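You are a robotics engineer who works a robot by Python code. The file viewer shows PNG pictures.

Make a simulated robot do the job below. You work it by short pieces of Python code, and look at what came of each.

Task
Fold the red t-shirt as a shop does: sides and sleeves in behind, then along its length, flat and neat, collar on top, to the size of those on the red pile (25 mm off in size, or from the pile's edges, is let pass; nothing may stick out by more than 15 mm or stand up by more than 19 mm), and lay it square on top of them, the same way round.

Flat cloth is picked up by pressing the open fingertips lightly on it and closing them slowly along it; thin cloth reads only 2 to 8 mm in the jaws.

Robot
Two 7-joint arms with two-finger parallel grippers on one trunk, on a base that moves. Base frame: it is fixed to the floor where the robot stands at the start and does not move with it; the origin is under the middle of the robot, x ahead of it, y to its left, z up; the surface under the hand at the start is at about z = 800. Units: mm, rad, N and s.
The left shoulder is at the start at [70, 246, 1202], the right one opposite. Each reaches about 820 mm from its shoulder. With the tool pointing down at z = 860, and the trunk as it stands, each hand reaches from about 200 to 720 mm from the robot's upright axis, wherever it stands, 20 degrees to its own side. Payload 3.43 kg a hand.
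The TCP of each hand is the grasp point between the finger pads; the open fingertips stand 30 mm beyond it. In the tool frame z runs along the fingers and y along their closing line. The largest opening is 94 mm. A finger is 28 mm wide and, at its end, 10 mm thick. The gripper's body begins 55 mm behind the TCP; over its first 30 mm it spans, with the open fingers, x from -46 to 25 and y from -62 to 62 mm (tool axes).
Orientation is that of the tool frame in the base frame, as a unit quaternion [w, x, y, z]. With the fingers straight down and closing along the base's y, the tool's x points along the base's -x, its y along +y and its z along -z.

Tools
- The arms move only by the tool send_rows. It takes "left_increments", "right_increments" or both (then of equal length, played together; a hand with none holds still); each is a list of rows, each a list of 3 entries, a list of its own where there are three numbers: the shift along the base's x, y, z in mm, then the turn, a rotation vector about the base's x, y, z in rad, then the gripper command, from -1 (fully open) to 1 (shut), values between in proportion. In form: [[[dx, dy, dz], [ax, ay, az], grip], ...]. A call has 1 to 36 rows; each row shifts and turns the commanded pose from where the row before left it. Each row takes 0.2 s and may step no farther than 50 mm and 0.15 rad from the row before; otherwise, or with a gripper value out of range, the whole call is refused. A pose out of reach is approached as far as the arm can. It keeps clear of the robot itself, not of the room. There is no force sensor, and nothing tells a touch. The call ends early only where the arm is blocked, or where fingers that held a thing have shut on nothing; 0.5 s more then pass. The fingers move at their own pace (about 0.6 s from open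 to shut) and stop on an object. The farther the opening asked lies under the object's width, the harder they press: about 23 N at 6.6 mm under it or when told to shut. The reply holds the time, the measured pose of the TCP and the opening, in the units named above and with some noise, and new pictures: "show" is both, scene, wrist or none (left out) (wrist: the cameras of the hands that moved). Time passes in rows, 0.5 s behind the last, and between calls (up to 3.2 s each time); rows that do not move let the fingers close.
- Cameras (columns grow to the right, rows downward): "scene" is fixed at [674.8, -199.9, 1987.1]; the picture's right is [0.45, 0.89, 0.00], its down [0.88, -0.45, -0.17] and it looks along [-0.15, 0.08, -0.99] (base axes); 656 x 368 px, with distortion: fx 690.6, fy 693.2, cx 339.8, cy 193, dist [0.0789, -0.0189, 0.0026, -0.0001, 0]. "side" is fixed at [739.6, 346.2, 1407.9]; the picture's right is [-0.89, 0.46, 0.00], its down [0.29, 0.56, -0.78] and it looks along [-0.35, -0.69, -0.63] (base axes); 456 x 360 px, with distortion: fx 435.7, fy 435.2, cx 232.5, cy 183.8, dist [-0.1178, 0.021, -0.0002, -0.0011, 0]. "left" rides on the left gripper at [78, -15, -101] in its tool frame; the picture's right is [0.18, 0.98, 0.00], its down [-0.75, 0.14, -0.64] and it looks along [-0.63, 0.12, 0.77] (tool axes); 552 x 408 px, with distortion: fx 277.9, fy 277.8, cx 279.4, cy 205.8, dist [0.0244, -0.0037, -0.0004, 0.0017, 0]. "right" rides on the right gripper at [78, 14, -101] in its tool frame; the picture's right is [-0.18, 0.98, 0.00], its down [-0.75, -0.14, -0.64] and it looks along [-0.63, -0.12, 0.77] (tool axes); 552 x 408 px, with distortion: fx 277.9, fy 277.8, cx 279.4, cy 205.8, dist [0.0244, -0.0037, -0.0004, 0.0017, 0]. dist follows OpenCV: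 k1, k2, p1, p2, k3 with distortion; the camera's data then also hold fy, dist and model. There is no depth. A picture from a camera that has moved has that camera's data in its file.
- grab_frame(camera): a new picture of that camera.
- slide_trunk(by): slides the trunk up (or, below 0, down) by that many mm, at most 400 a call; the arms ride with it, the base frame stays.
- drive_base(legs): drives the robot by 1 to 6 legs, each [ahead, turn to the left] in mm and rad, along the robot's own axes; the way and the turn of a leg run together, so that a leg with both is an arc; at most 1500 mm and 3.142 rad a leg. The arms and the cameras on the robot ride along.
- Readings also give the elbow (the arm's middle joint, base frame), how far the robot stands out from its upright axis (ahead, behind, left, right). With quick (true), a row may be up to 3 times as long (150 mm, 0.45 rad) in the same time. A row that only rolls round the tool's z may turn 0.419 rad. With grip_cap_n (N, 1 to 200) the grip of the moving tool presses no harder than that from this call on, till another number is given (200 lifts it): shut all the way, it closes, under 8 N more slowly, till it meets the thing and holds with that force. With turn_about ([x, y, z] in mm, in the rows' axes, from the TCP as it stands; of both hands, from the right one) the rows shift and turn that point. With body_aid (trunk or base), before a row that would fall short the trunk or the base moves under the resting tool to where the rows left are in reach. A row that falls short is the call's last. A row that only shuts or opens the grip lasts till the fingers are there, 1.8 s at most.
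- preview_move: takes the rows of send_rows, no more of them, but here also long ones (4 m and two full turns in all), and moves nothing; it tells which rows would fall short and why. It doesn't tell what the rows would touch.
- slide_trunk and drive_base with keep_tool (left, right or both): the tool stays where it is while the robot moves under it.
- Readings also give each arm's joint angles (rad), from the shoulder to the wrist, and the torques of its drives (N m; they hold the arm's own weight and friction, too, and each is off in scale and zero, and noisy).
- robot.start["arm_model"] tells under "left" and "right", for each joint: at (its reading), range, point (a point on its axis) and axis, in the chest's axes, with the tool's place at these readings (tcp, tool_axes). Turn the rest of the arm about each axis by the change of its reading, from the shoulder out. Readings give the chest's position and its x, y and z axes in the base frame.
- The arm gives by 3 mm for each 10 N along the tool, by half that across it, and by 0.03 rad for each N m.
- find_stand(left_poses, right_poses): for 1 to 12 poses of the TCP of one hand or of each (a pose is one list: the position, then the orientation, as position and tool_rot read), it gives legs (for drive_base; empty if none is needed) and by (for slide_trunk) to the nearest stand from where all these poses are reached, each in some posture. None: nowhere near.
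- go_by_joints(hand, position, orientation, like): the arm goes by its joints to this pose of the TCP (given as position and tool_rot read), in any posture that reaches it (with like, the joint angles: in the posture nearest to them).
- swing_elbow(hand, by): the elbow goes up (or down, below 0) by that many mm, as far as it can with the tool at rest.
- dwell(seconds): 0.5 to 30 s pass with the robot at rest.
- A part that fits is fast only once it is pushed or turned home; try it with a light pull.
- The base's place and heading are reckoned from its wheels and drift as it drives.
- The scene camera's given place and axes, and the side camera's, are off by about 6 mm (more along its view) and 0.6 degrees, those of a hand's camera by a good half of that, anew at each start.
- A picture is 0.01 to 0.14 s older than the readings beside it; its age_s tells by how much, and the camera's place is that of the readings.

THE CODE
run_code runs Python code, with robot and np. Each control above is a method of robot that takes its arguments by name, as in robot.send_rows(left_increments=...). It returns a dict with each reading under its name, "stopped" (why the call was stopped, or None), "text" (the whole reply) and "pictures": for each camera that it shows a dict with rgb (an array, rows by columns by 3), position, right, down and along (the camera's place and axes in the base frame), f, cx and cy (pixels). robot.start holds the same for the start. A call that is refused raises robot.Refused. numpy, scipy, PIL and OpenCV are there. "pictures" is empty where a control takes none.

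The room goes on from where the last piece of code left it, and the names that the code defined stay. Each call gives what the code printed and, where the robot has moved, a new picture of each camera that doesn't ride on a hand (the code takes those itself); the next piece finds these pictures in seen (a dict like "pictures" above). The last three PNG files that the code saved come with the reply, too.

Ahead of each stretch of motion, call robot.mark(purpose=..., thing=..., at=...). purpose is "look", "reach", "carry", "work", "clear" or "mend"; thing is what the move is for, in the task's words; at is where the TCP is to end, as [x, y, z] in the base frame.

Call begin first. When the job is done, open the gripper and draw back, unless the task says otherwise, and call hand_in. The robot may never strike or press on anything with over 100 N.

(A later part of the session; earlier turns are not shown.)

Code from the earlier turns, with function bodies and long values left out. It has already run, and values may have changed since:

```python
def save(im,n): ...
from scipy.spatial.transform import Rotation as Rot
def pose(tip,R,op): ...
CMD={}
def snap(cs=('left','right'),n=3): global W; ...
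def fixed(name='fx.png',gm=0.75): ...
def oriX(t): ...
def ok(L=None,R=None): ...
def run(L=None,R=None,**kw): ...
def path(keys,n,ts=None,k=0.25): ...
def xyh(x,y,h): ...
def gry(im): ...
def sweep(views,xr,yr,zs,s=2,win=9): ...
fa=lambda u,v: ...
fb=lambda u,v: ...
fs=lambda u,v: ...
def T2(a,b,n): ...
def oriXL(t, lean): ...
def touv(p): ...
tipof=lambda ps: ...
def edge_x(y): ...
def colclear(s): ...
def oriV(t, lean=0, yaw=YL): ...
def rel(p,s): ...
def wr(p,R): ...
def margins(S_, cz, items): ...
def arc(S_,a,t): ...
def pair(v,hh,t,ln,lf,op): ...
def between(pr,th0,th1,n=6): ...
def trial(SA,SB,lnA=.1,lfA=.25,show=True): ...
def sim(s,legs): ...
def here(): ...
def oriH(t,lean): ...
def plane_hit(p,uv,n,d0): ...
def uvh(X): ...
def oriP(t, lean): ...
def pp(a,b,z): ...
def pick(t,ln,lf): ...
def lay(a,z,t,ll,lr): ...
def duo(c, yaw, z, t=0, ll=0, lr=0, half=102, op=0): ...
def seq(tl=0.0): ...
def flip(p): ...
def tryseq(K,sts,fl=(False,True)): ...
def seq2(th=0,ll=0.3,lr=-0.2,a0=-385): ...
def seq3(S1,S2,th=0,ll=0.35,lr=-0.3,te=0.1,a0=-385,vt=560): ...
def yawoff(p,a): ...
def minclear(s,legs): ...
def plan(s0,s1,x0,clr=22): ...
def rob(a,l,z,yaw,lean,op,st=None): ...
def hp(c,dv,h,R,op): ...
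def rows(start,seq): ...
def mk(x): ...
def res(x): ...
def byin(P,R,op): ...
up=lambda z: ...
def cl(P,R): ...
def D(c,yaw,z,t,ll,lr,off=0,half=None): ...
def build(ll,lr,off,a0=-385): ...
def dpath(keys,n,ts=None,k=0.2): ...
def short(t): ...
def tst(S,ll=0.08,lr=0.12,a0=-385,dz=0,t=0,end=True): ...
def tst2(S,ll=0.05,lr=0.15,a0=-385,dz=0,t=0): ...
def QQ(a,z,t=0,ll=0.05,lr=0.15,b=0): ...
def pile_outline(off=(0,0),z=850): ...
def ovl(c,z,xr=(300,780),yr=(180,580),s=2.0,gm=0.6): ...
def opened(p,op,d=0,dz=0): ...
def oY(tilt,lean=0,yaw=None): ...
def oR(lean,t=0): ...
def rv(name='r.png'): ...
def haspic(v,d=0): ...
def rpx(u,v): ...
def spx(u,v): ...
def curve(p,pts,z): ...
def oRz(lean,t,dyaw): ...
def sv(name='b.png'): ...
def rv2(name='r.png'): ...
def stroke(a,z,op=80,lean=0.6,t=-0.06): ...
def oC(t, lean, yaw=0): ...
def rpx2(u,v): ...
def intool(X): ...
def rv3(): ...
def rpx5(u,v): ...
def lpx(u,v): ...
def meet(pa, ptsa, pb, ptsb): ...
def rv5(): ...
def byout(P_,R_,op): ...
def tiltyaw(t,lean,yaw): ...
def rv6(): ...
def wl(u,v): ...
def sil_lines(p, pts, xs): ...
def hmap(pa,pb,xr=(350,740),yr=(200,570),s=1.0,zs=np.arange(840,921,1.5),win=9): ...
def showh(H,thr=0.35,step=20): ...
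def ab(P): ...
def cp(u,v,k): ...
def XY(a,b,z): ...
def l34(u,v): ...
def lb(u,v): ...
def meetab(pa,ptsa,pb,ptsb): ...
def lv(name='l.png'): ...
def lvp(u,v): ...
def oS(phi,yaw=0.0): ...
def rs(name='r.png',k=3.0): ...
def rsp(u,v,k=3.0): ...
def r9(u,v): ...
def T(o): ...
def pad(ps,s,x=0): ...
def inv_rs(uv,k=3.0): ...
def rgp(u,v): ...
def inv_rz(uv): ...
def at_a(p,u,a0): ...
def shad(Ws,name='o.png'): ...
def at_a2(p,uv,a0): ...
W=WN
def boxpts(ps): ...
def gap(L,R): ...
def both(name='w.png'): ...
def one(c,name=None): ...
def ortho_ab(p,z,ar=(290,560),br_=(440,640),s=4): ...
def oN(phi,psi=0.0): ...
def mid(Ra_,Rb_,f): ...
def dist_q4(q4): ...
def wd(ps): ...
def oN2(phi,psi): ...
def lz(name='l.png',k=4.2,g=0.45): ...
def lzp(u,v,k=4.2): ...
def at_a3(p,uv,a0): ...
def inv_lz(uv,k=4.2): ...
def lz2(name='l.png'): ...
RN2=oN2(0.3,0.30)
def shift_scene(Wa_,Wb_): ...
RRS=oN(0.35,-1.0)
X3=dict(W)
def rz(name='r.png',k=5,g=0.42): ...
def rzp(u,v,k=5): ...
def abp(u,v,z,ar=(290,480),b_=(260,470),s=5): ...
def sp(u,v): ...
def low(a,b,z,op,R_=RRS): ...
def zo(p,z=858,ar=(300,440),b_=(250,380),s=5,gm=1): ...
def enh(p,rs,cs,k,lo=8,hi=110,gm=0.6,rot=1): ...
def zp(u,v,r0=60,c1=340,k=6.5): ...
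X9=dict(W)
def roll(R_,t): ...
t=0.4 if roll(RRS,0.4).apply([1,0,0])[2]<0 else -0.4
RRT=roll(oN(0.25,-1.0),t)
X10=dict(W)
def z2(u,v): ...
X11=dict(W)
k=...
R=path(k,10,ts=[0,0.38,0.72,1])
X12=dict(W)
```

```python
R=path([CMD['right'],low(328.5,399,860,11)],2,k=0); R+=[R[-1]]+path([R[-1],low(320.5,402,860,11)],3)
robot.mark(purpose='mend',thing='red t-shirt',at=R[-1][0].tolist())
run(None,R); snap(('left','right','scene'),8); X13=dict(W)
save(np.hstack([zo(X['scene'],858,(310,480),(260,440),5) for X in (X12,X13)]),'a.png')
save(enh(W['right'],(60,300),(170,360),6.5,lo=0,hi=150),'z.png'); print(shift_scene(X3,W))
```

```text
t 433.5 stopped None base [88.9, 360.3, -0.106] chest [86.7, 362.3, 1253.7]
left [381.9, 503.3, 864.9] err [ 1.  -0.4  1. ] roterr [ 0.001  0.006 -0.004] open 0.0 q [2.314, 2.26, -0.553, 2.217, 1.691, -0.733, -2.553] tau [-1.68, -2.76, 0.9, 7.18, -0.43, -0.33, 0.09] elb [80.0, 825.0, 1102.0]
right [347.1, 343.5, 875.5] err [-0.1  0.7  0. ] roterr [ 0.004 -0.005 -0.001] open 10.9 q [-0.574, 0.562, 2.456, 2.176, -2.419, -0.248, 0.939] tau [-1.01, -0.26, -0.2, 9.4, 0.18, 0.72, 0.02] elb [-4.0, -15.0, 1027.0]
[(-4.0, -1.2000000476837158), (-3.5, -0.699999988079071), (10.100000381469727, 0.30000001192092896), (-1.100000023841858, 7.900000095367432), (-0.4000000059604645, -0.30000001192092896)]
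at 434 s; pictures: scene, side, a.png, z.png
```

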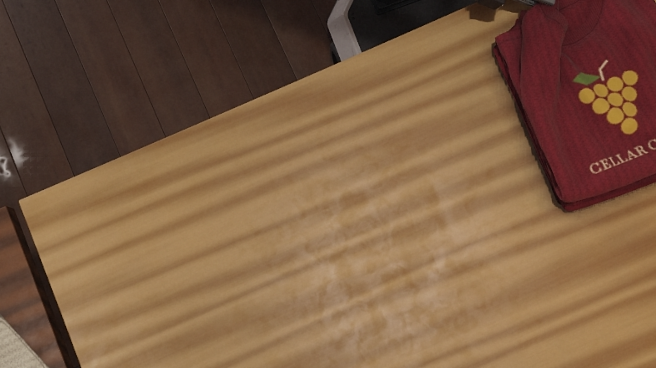

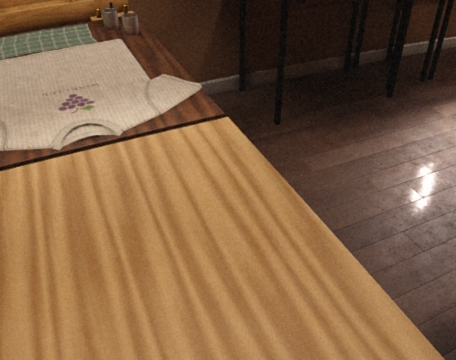

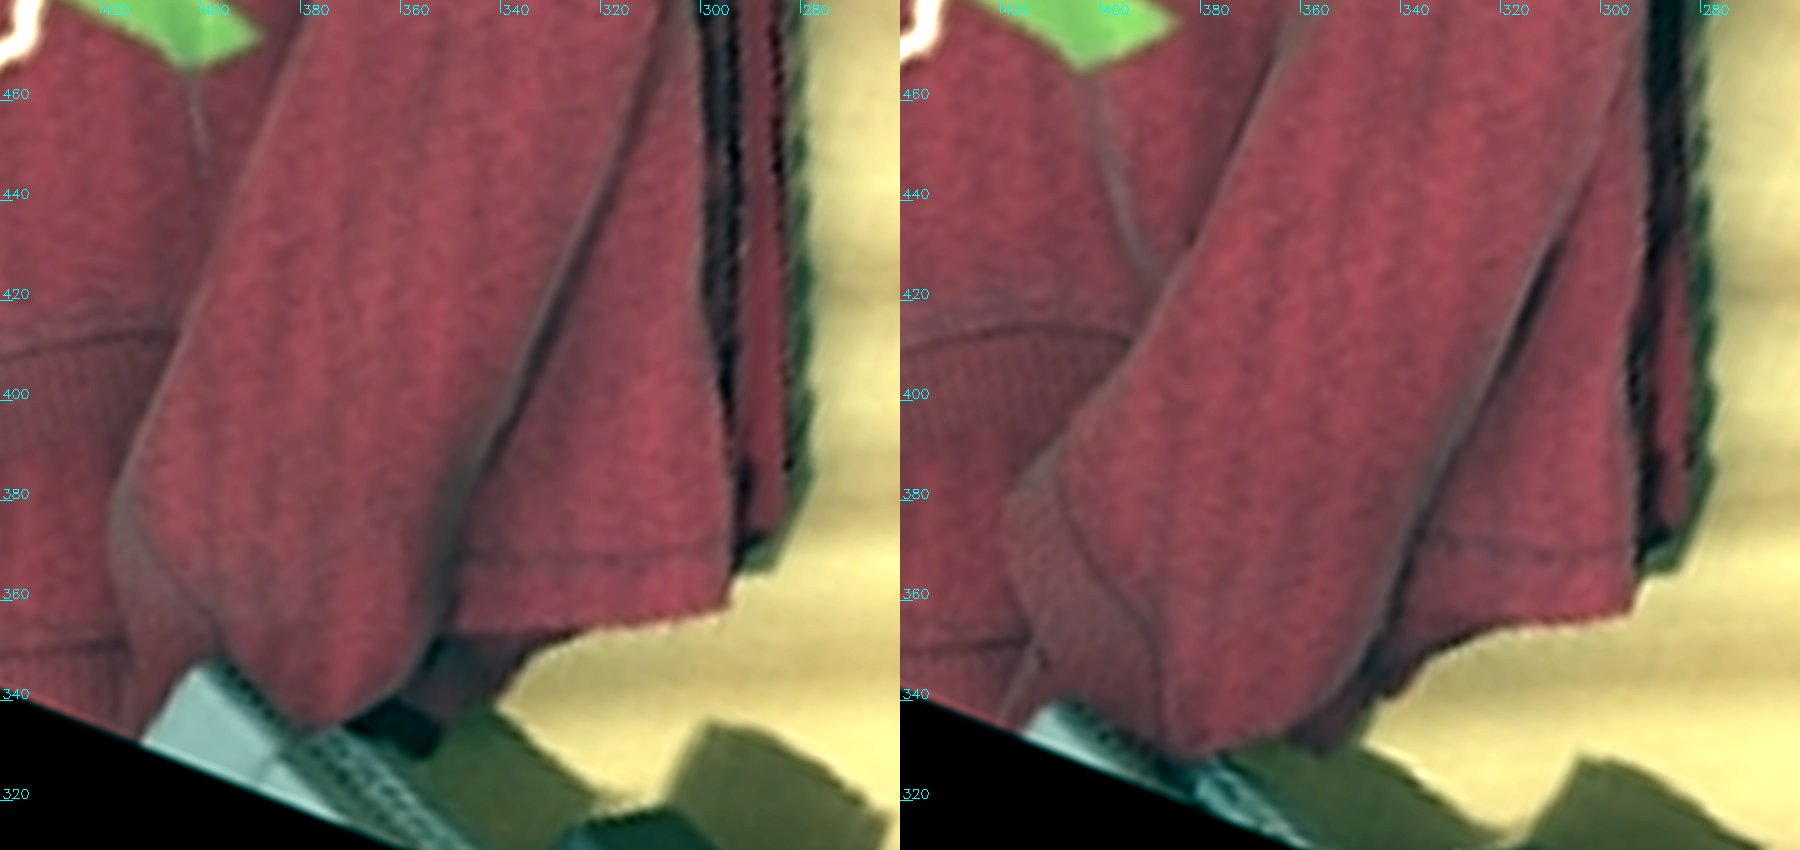

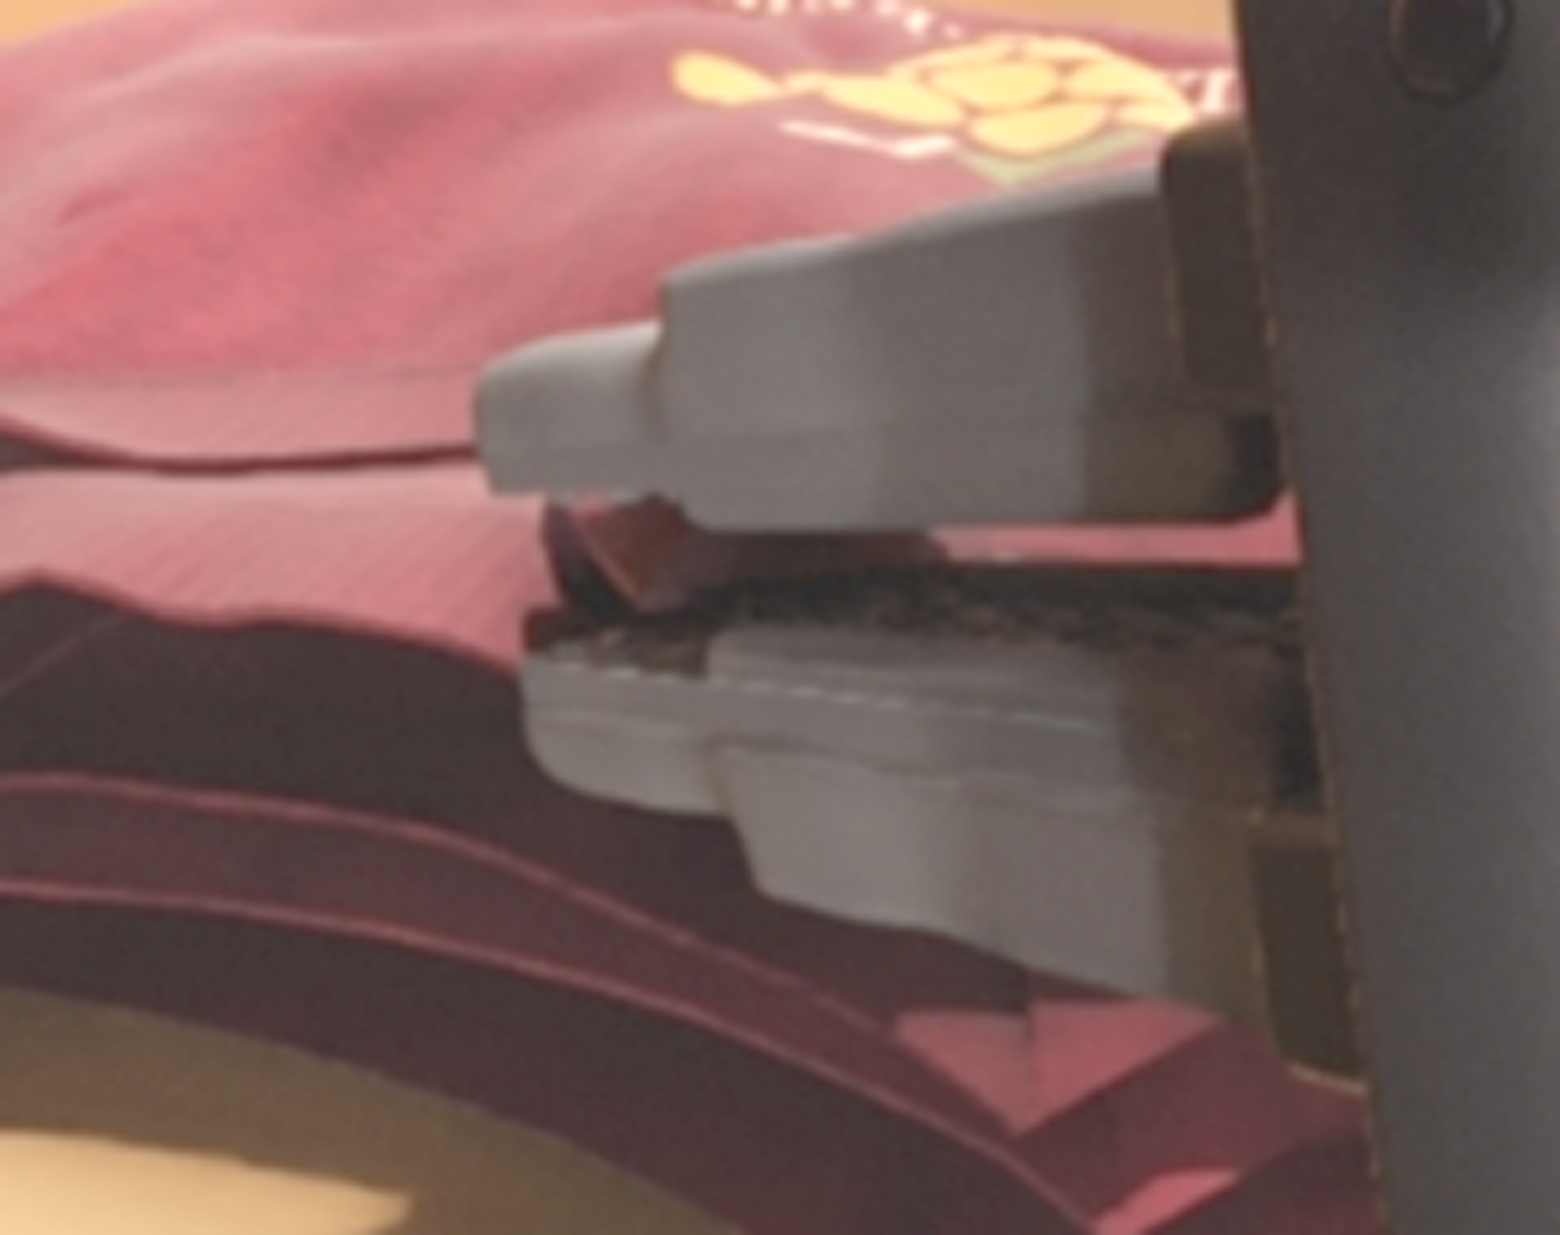

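```python
R=path([CMD['right'],low(320.5,402,860,0)],2,k=0); R+=[R[-1]]*2
R+=path([R[-1],low(320.5,394,873,0),low(320.5,376,881,0)],6,ts=[0,0.45,1])
robot.mark(purpose='mend',thing='red t-shirt',at=R[-1][0].tolist())
run(None,R); snap(('left','right','scene'),8); X14=dict(W)
save(np.hstack([zo(X['scene'],858,(310,480),(260,440),5) for X in (X13,X14)]),'a.png')
save(enh(W['right'],(60,300),(150,360),6.,lo=0,hi=150),'z.png'); print(shift_scene(X3,W))
```

```text
t 436.0 stopped None base [88.9, 360.3, -0.106] chest [86.8, 362.1, 1253.7]
left [382.0, 503.3, 864.9] err [ 1.1 -0.4  1. ] roterr [ 0.001  0.006 -0.004] open 0.0 q [2.314, 2.26, -0.553, 2.217, 1.691, -0.733, -2.553] tau [-1.63, -2.63, 0.96, 7.14, -0.4, -0.34, 0.06] elb [80.0, 825.0, 1102.0]
right [342.8, 316.3, 891.2] err [-0.3  0.8 -0.1] roterr [-0.003 -0.001  0.001] open 3.0 q [-0.627, 0.661, 2.522, 2.265, -2.379, -0.248, 0.96] tau [-0.08, 1.44, 0.78, 9.44, 0.31, 0.7, 0.1] elb [-8.0, -41.0, 1046.0]
[(-4.0, -1.399999976158142), (-3.200000047683716, -0.30000001192092896), (8.600000381469727, 1.600000023841858), (1.2999999523162842, 1.100000023841858), (-0.4000000059604645, -0.5)]
at 436 s; pictures: scene, side, a.png, z.png
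```

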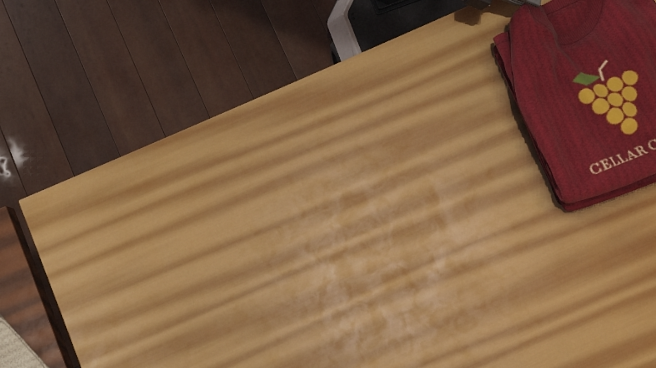

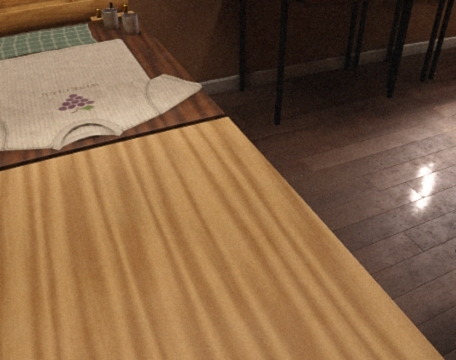

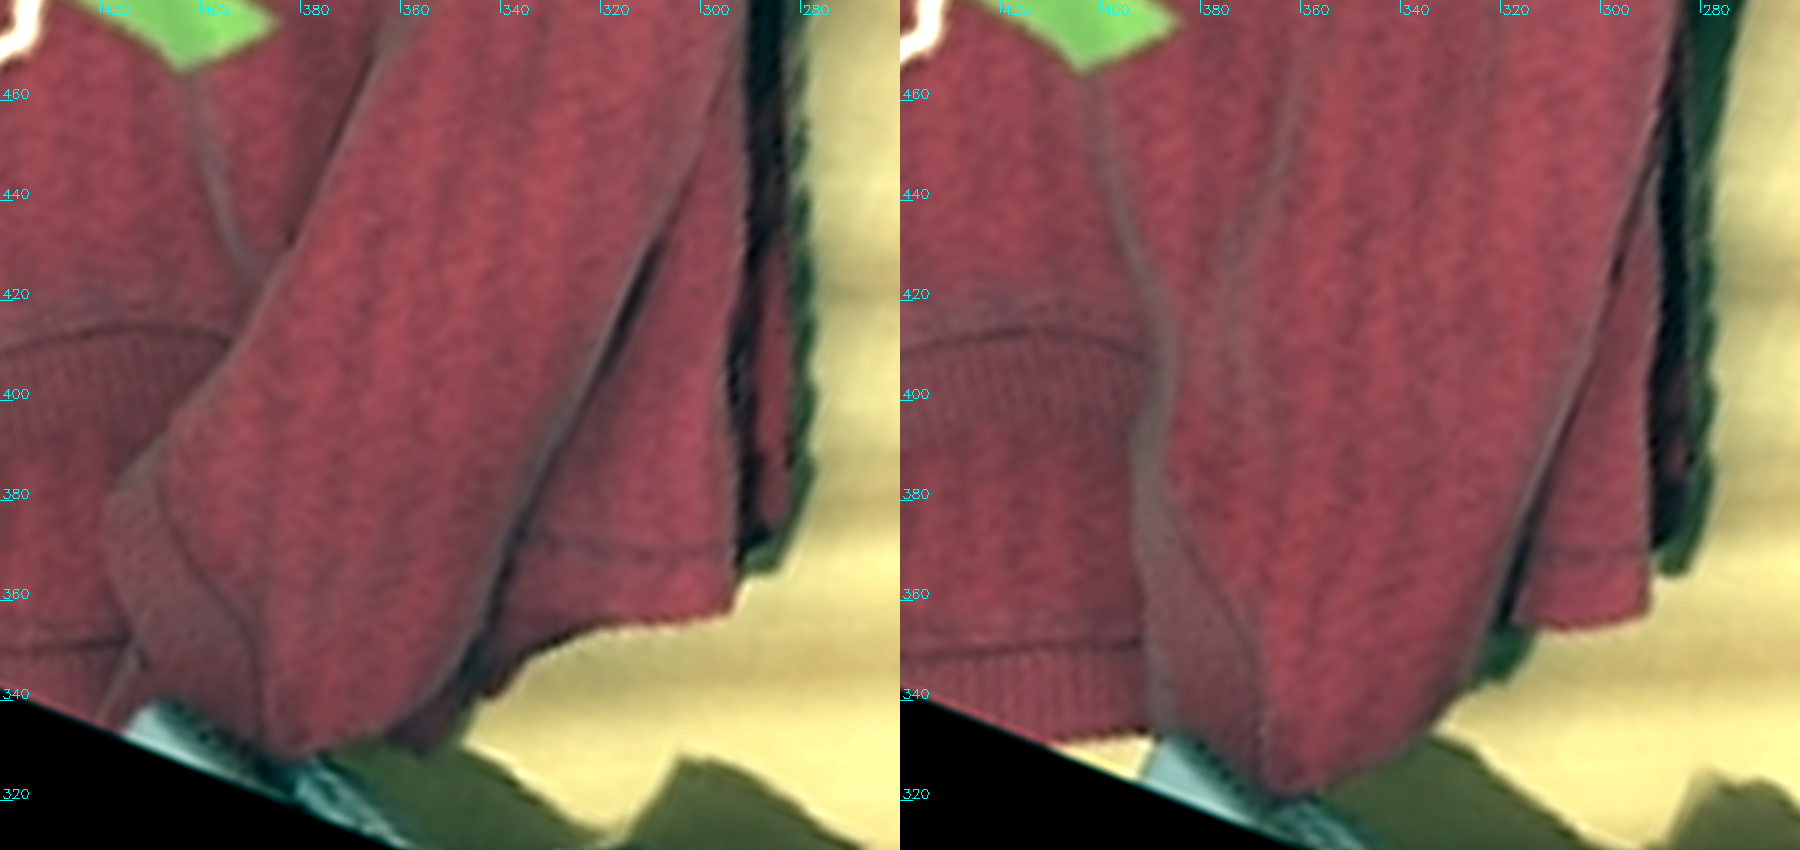

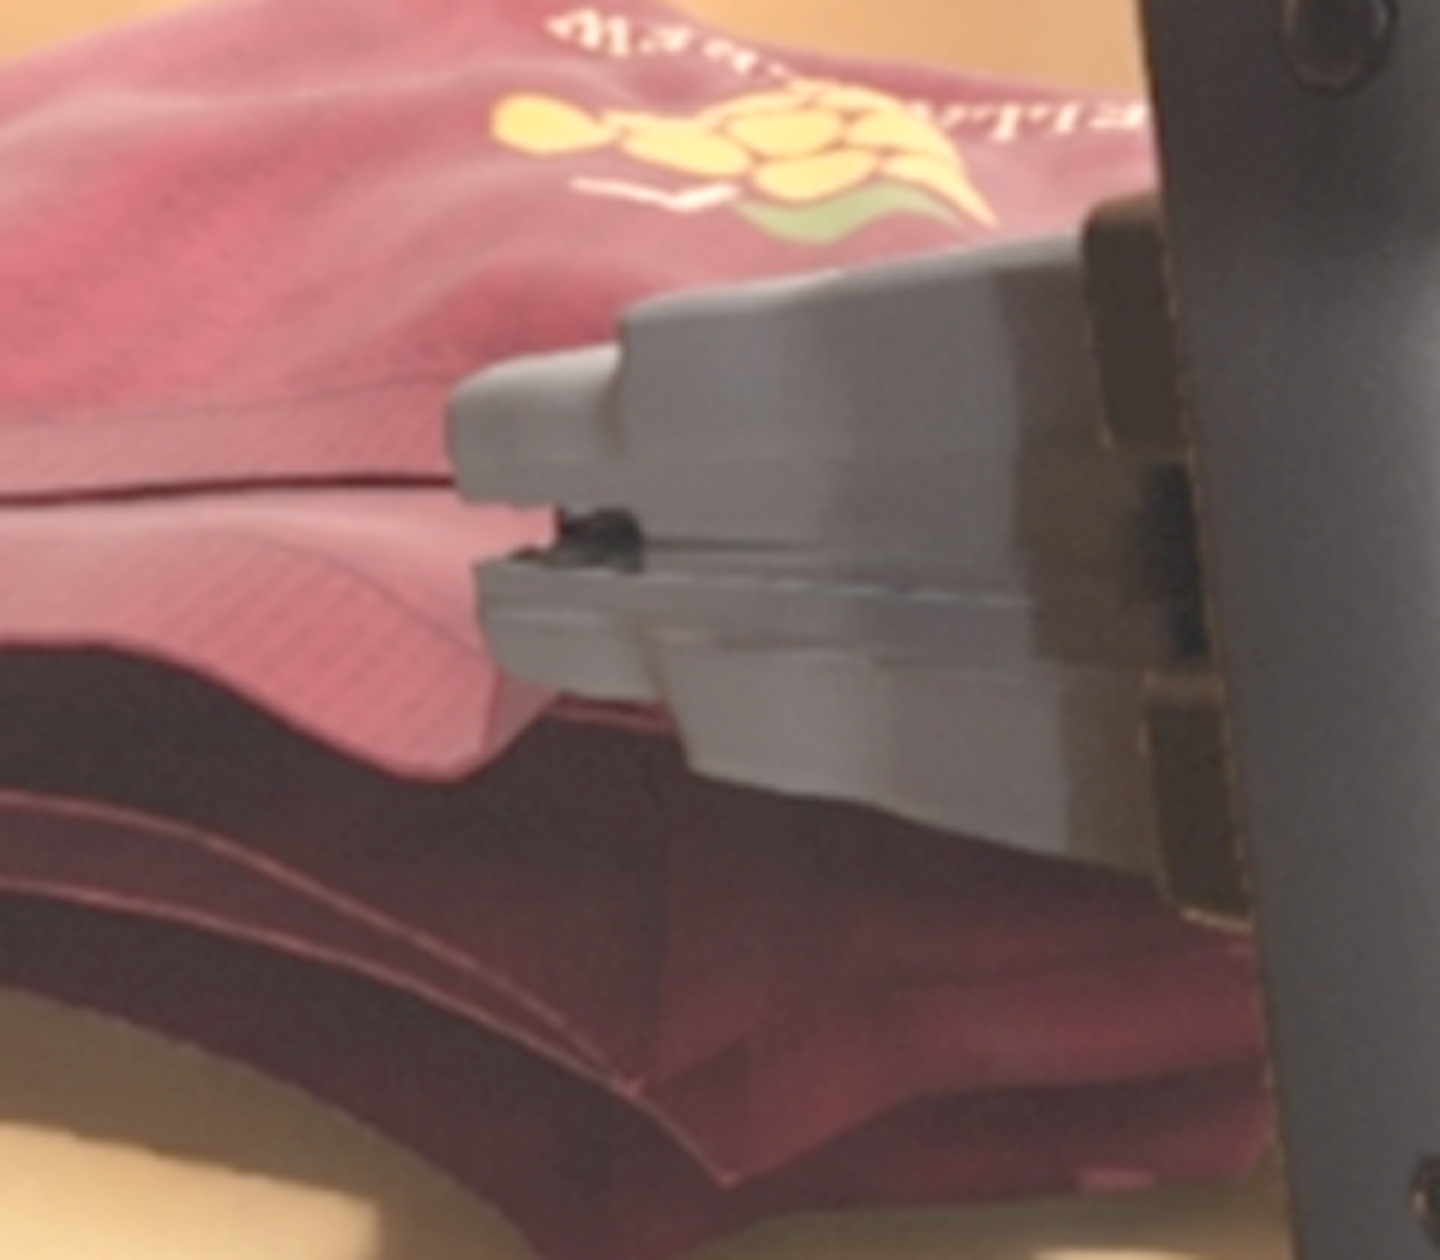

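```python
print(ab(tipof(CMD['right'])),tipof(CMD['right'])[2],CMD['right'][2])
R=path([CMD['right'],low(320.5,362,886,0),low(319.5,353,878,0),low(319,353,858,0)],7,ts=[0,0.35,0.62,1])
robot.mark(purpose='mend',thing='red t-shirt',at=R[-1][0].tolist())
run(None,R); snap(('left','right','scene'),8); X15=dict(W)
save(np.hstack([ortho_ab(X['scene'],858,(300,690),(250,440),3) for X in (X3,X15)]),'a.png')
save(enh(W['right'],(0,300),(130,400),4.5,lo=0,hi=150),'z.png'); lz(); print(shift_scene(X3,W))
```

```text
[320.5 376. ] 881.0 0.0
t 437.9 stopped None base [88.9, 360.3, -0.106] chest [86.8, 362.1, 1253.7]
left [382.0, 503.3, 864.9] err [ 1.1 -0.4  1. ] roterr [ 0.001  0.006 -0.004] open 0.0 q [2.314, 2.26, -0.553, 2.217, 1.691, -0.733, -2.553] tau [-1.47, -2.53, 0.92, 7.21, -0.44, -0.34, 0.05] elb [80.0, 825.0, 1102.0]
right [339.0, 293.8, 868.6] err [-0.   0.9  0.3] roterr [-0.002 -0.002 -0.003] open 3.0 q [-0.56, 0.794, 2.464, 2.204, -2.316, -0.086, 0.913] tau [0.38, 2.79, 1.04, 8.68, 0.22, 0.68, 0.03] elb [13.0, -72.0, 1059.0]
[(-4.199999809265137, -1.399999976158142), (-2.9000000953674316, -0.4000000059604645), (-1.7000000476837158, -0.4000000059604645), (0.8999999761581421, -0.6000000238418579), (-0.4000000059604645, -0.4000000059604645)]
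at 438 s; pictures: scene, side, a.png, z.png, l.png
```

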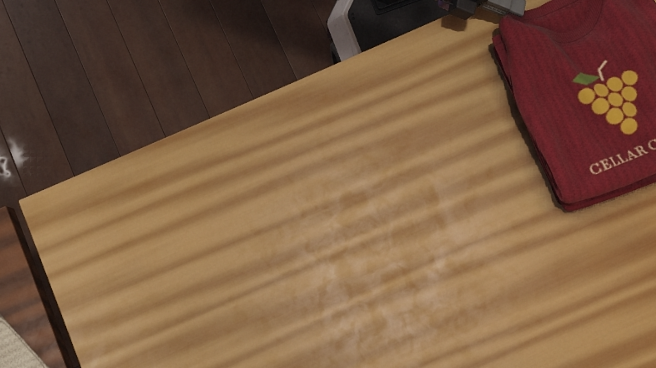

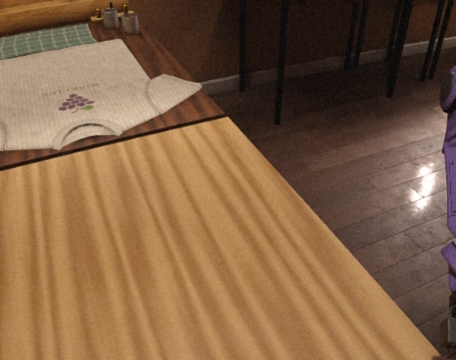

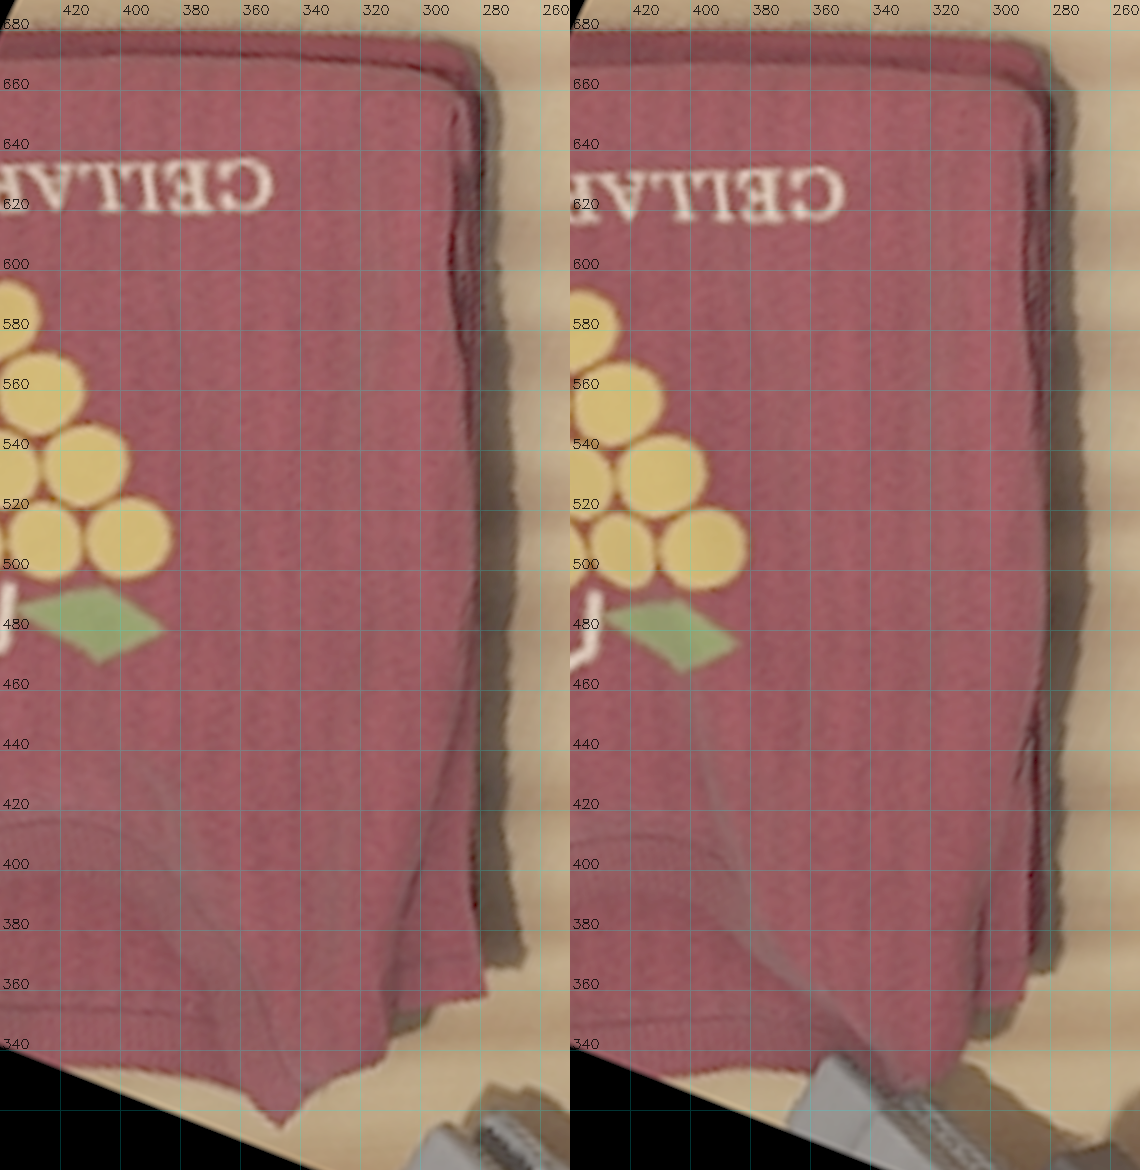

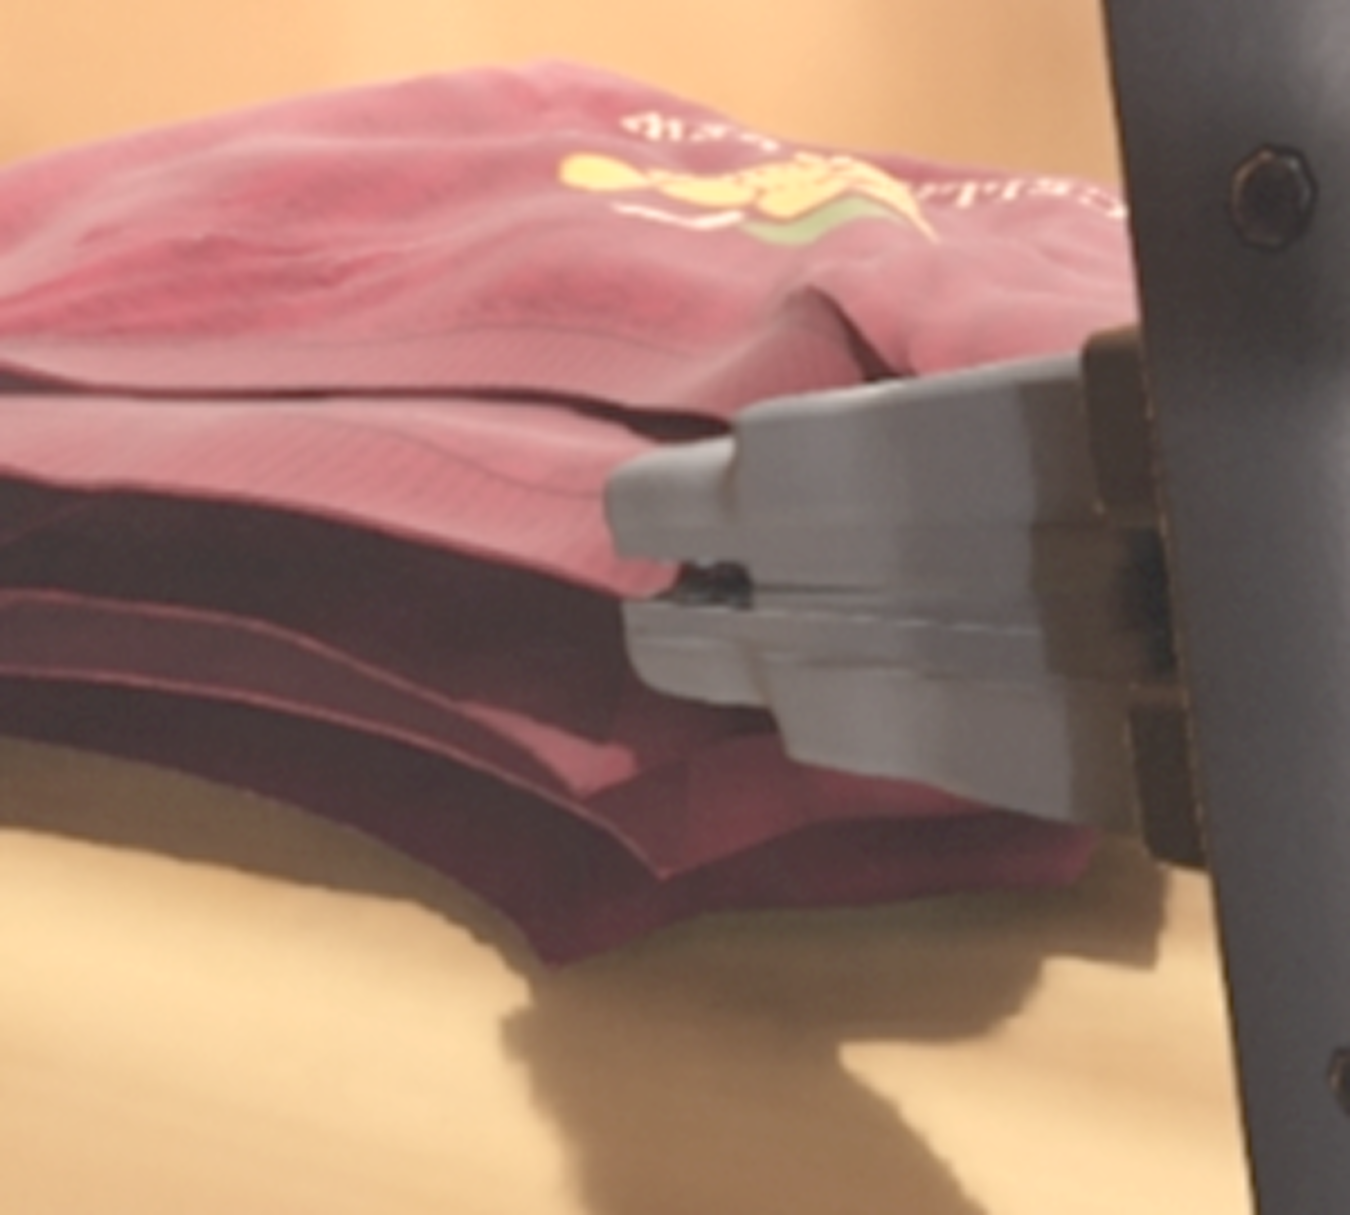

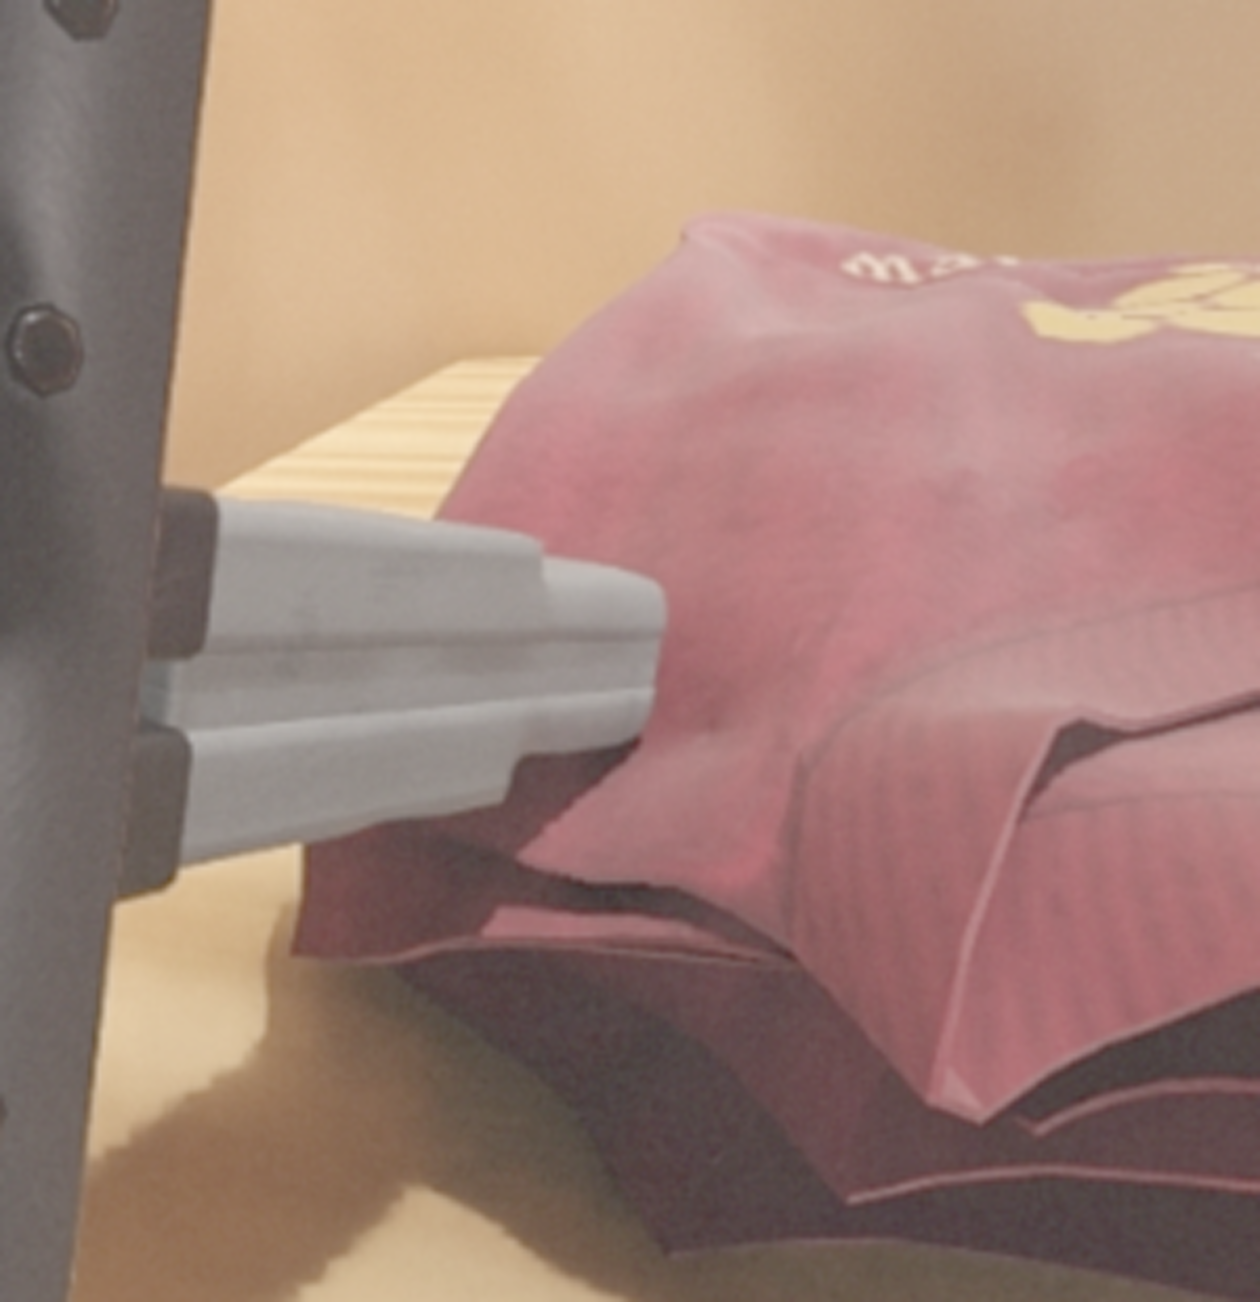

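```python
R=path([CMD['right'],low(318.5,347,864,0),low(318,343,857,0)],4,ts=[0,0.55,1])
robot.mark(purpose='mend',thing='red t-shirt',at=R[-1][0].tolist())
run(None,R); snap(('left','right','scene'),8); X16=dict(W)
save(np.hstack([zo(X['scene'],858,(310,480),(260,440),5) for X in (X15,X16)]),'a.png')
save(enh(W['right'],(0,300),(130,400),4.5,lo=0,hi=150),'z.png'); print(shift_scene(X3,W))
```

```text
t 439.2 stopped None base [88.9, 360.3, -0.106] chest [86.9, 362.1, 1253.7]
left [382.0, 503.2, 864.9] err [ 1.1 -0.5  1. ] roterr [ 0.001  0.006 -0.004] open 0.0 q [2.314, 2.26, -0.553, 2.217, 1.691, -0.733, -2.553] tau [-1.55, -2.94, 0.96, 7.27, -0.41, -0.35, 0.09] elb [80.0, 825.0, 1102.0]
right [336.3, 284.1, 868.1] err [-0.6  1.1  0.8] roterr [-0.005 -0.002 -0.001] open 3.3 q [-0.557, 0.846, 2.459, 2.21, -2.302, -0.045, 0.909] tau [0.63, 3.04, 0.99, 8.26, 0.16, 0.68, 0.02] elb [18.0, -84.0, 1067.0]
[(-4.900000095367432, -2.5), (-3.0999999046325684, -0.5), (-14.0, 9.800000190734863), (-3.0999999046325684, -2.0999999046325684), (-0.4000000059604645, -0.5)]
at 439 s; pictures: scene, side, a.png, z.png
```

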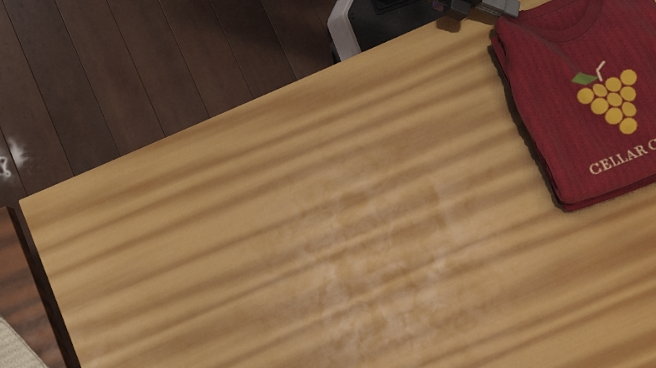

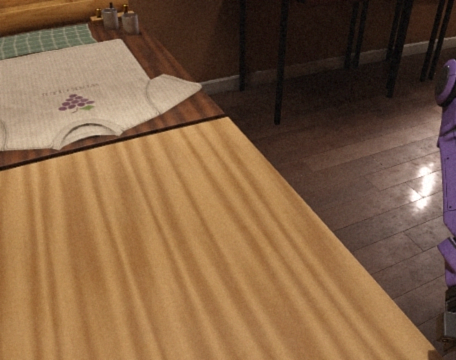

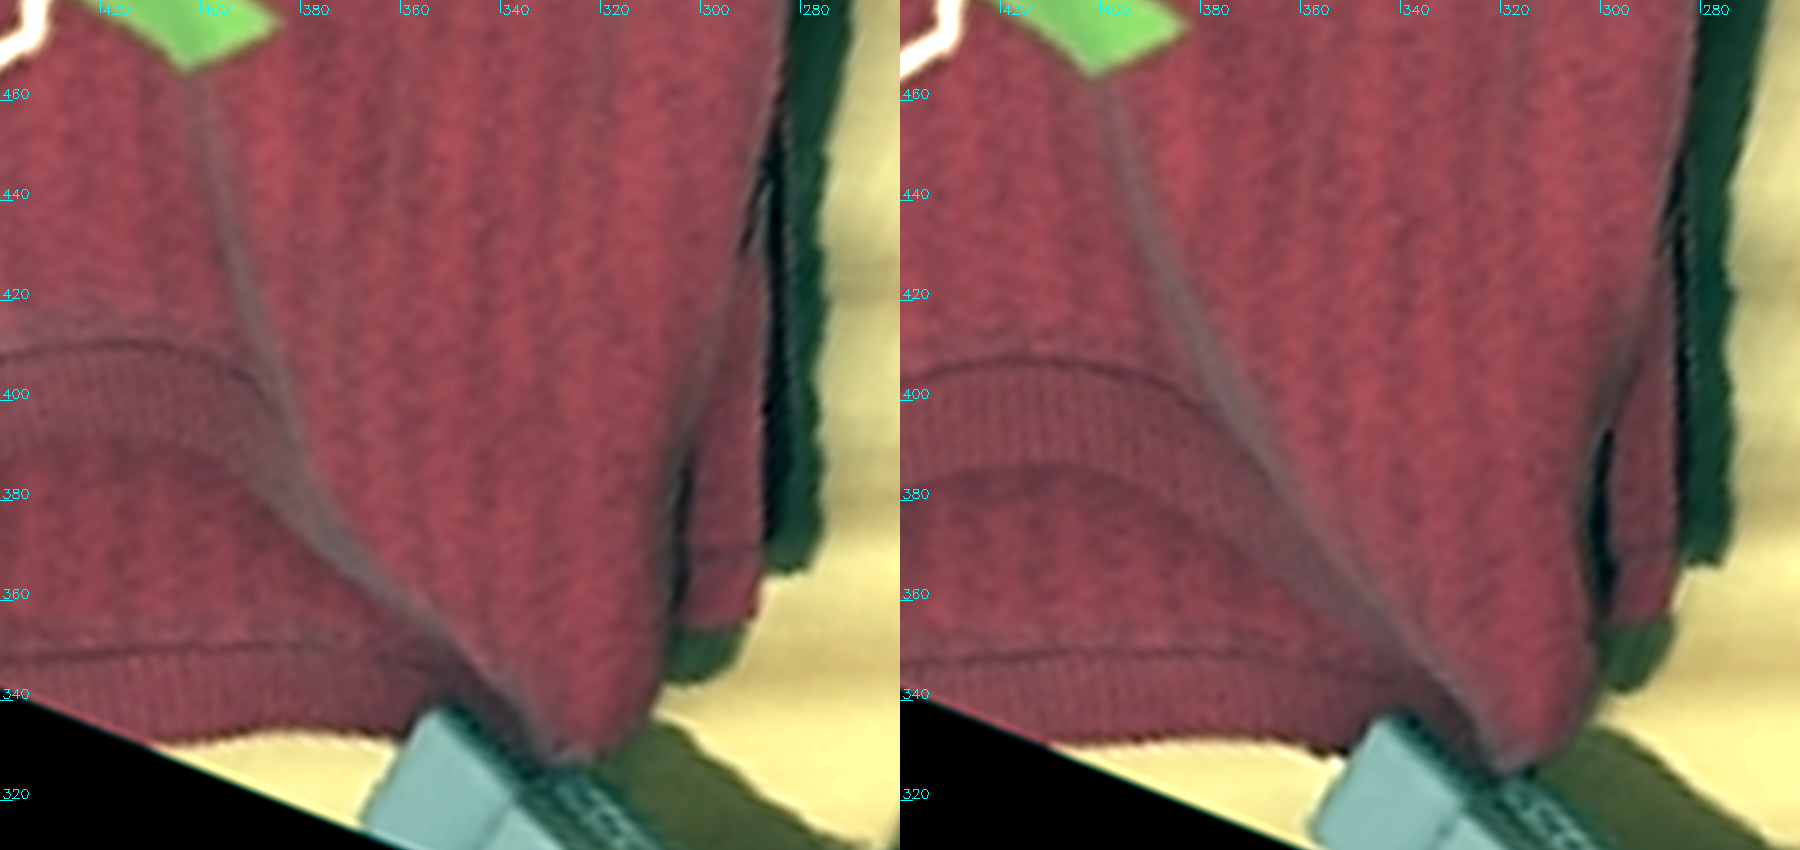

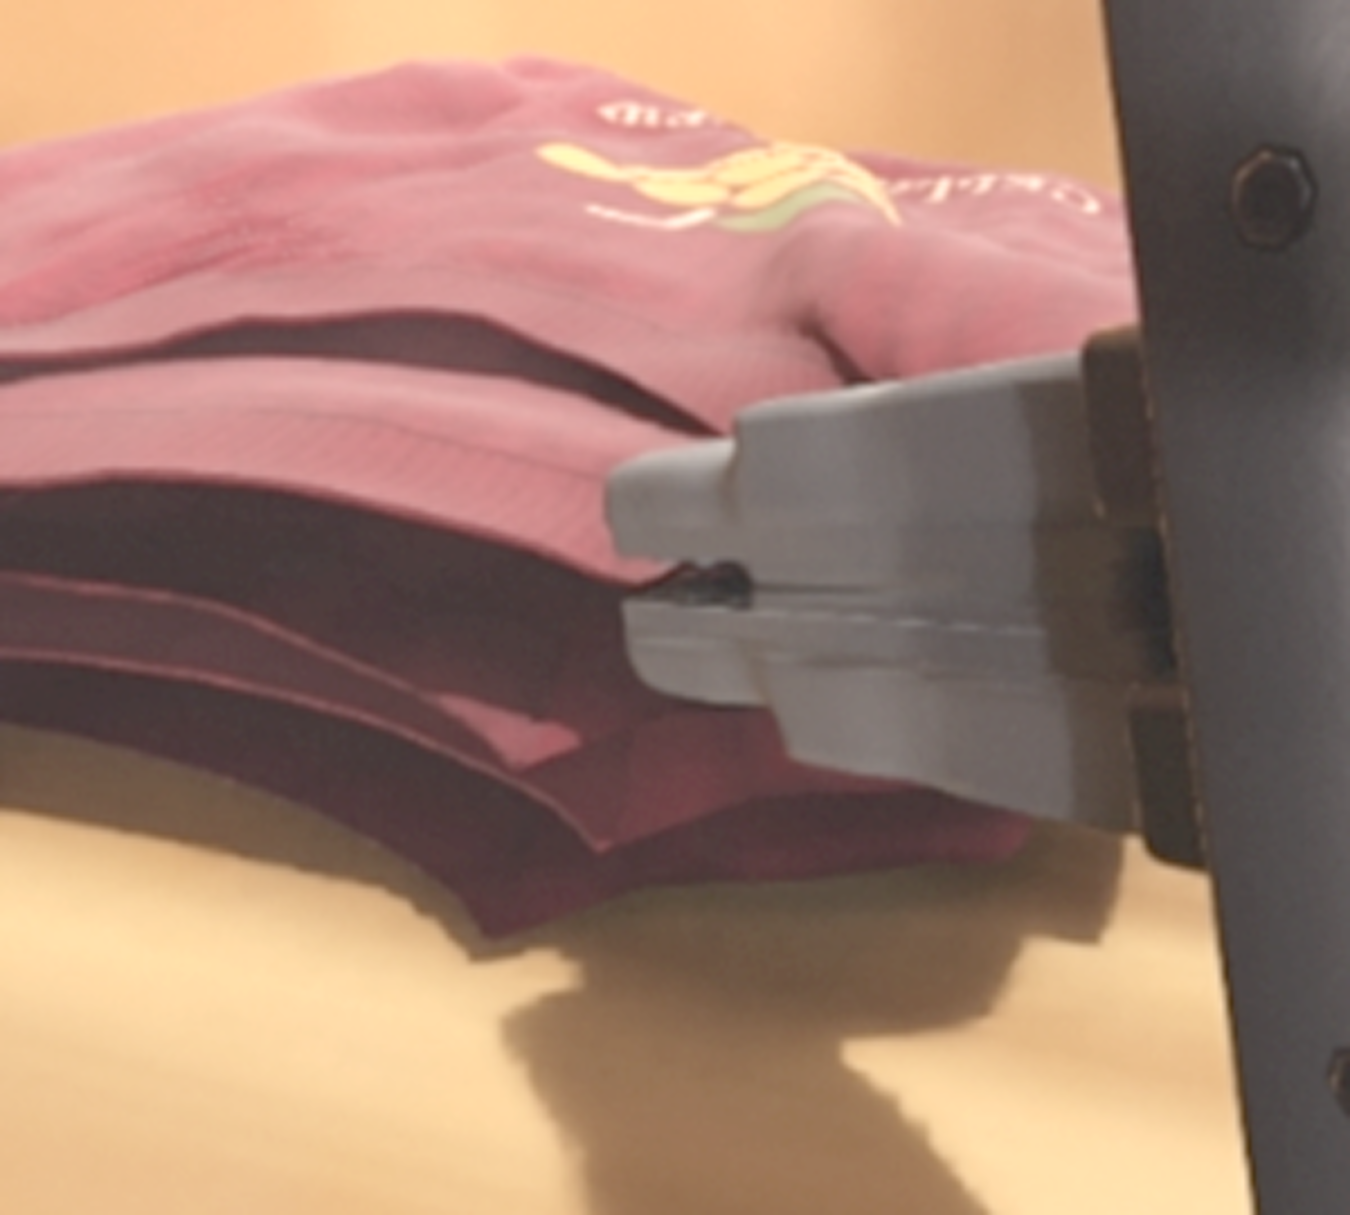

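```python
R=path([CMD['right'],low(318,343,850,22)],3,k=0); R+=path([R[-1],low(306,324,848,26),low(292,296,858,26)],6,ts=[0,0.5,1])
L=[CMD['left']]*4+path([CMD['left'],pose(XY(347,537,886),RN2,0)],5)
robot.mark(purpose='mend',thing='red t-shirt',at=R[-1][0].tolist())
run(L,R); snap(('left','right','scene'),8); X17=dict(W)
save(np.hstack([ortho_ab(X['scene'],858,(300,690),(250,440),3) for X in (X3,X17)]),'a.png')
save(enh(W['right'],(0,300),(130,400),4.5,lo=0,hi=150),'z.png'); lz(); print(shift_scene(X3,W))
```

```text
t 441.4 stopped None base [88.9, 360.3, -0.106] chest [86.8, 362.1, 1253.7]
left [380.2, 505.7, 895.2] err [ 1.  -0.2  0.3] roterr [ 0.001  0.009 -0.003] open 0.0 q [2.229, 2.206, -0.487, 2.332, 1.77, -0.747, -2.621] tau [-2.0, -2.77, 1.16, 7.92, -0.5, -0.44, 0.05] elb [80.0, 837.0, 1121.0]
right [309.0, 243.8, 881.0] err [0.4 1.1 0.5] roterr [ 0.001 -0.006 -0.002] open 25.1 q [-0.646, 1.089, 2.484, 2.286, -2.283, 0.166, 0.88] tau [-0.34, 4.63, 1.5, 8.34, -0.05, 0.68, 0.04] elb [31.0, -129.0, 1120.0]
[(-4.199999809265137, -1.7000000476837158), (-2.799999952316284, -0.6000000238418579), (-2.4000000953674316, 0.20000000298023224), (-1.600000023841858, -0.5), (-0.4000000059604645, -0.5)]
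at 441 s; pictures: scene, side, a.png, z.png, l.png
```

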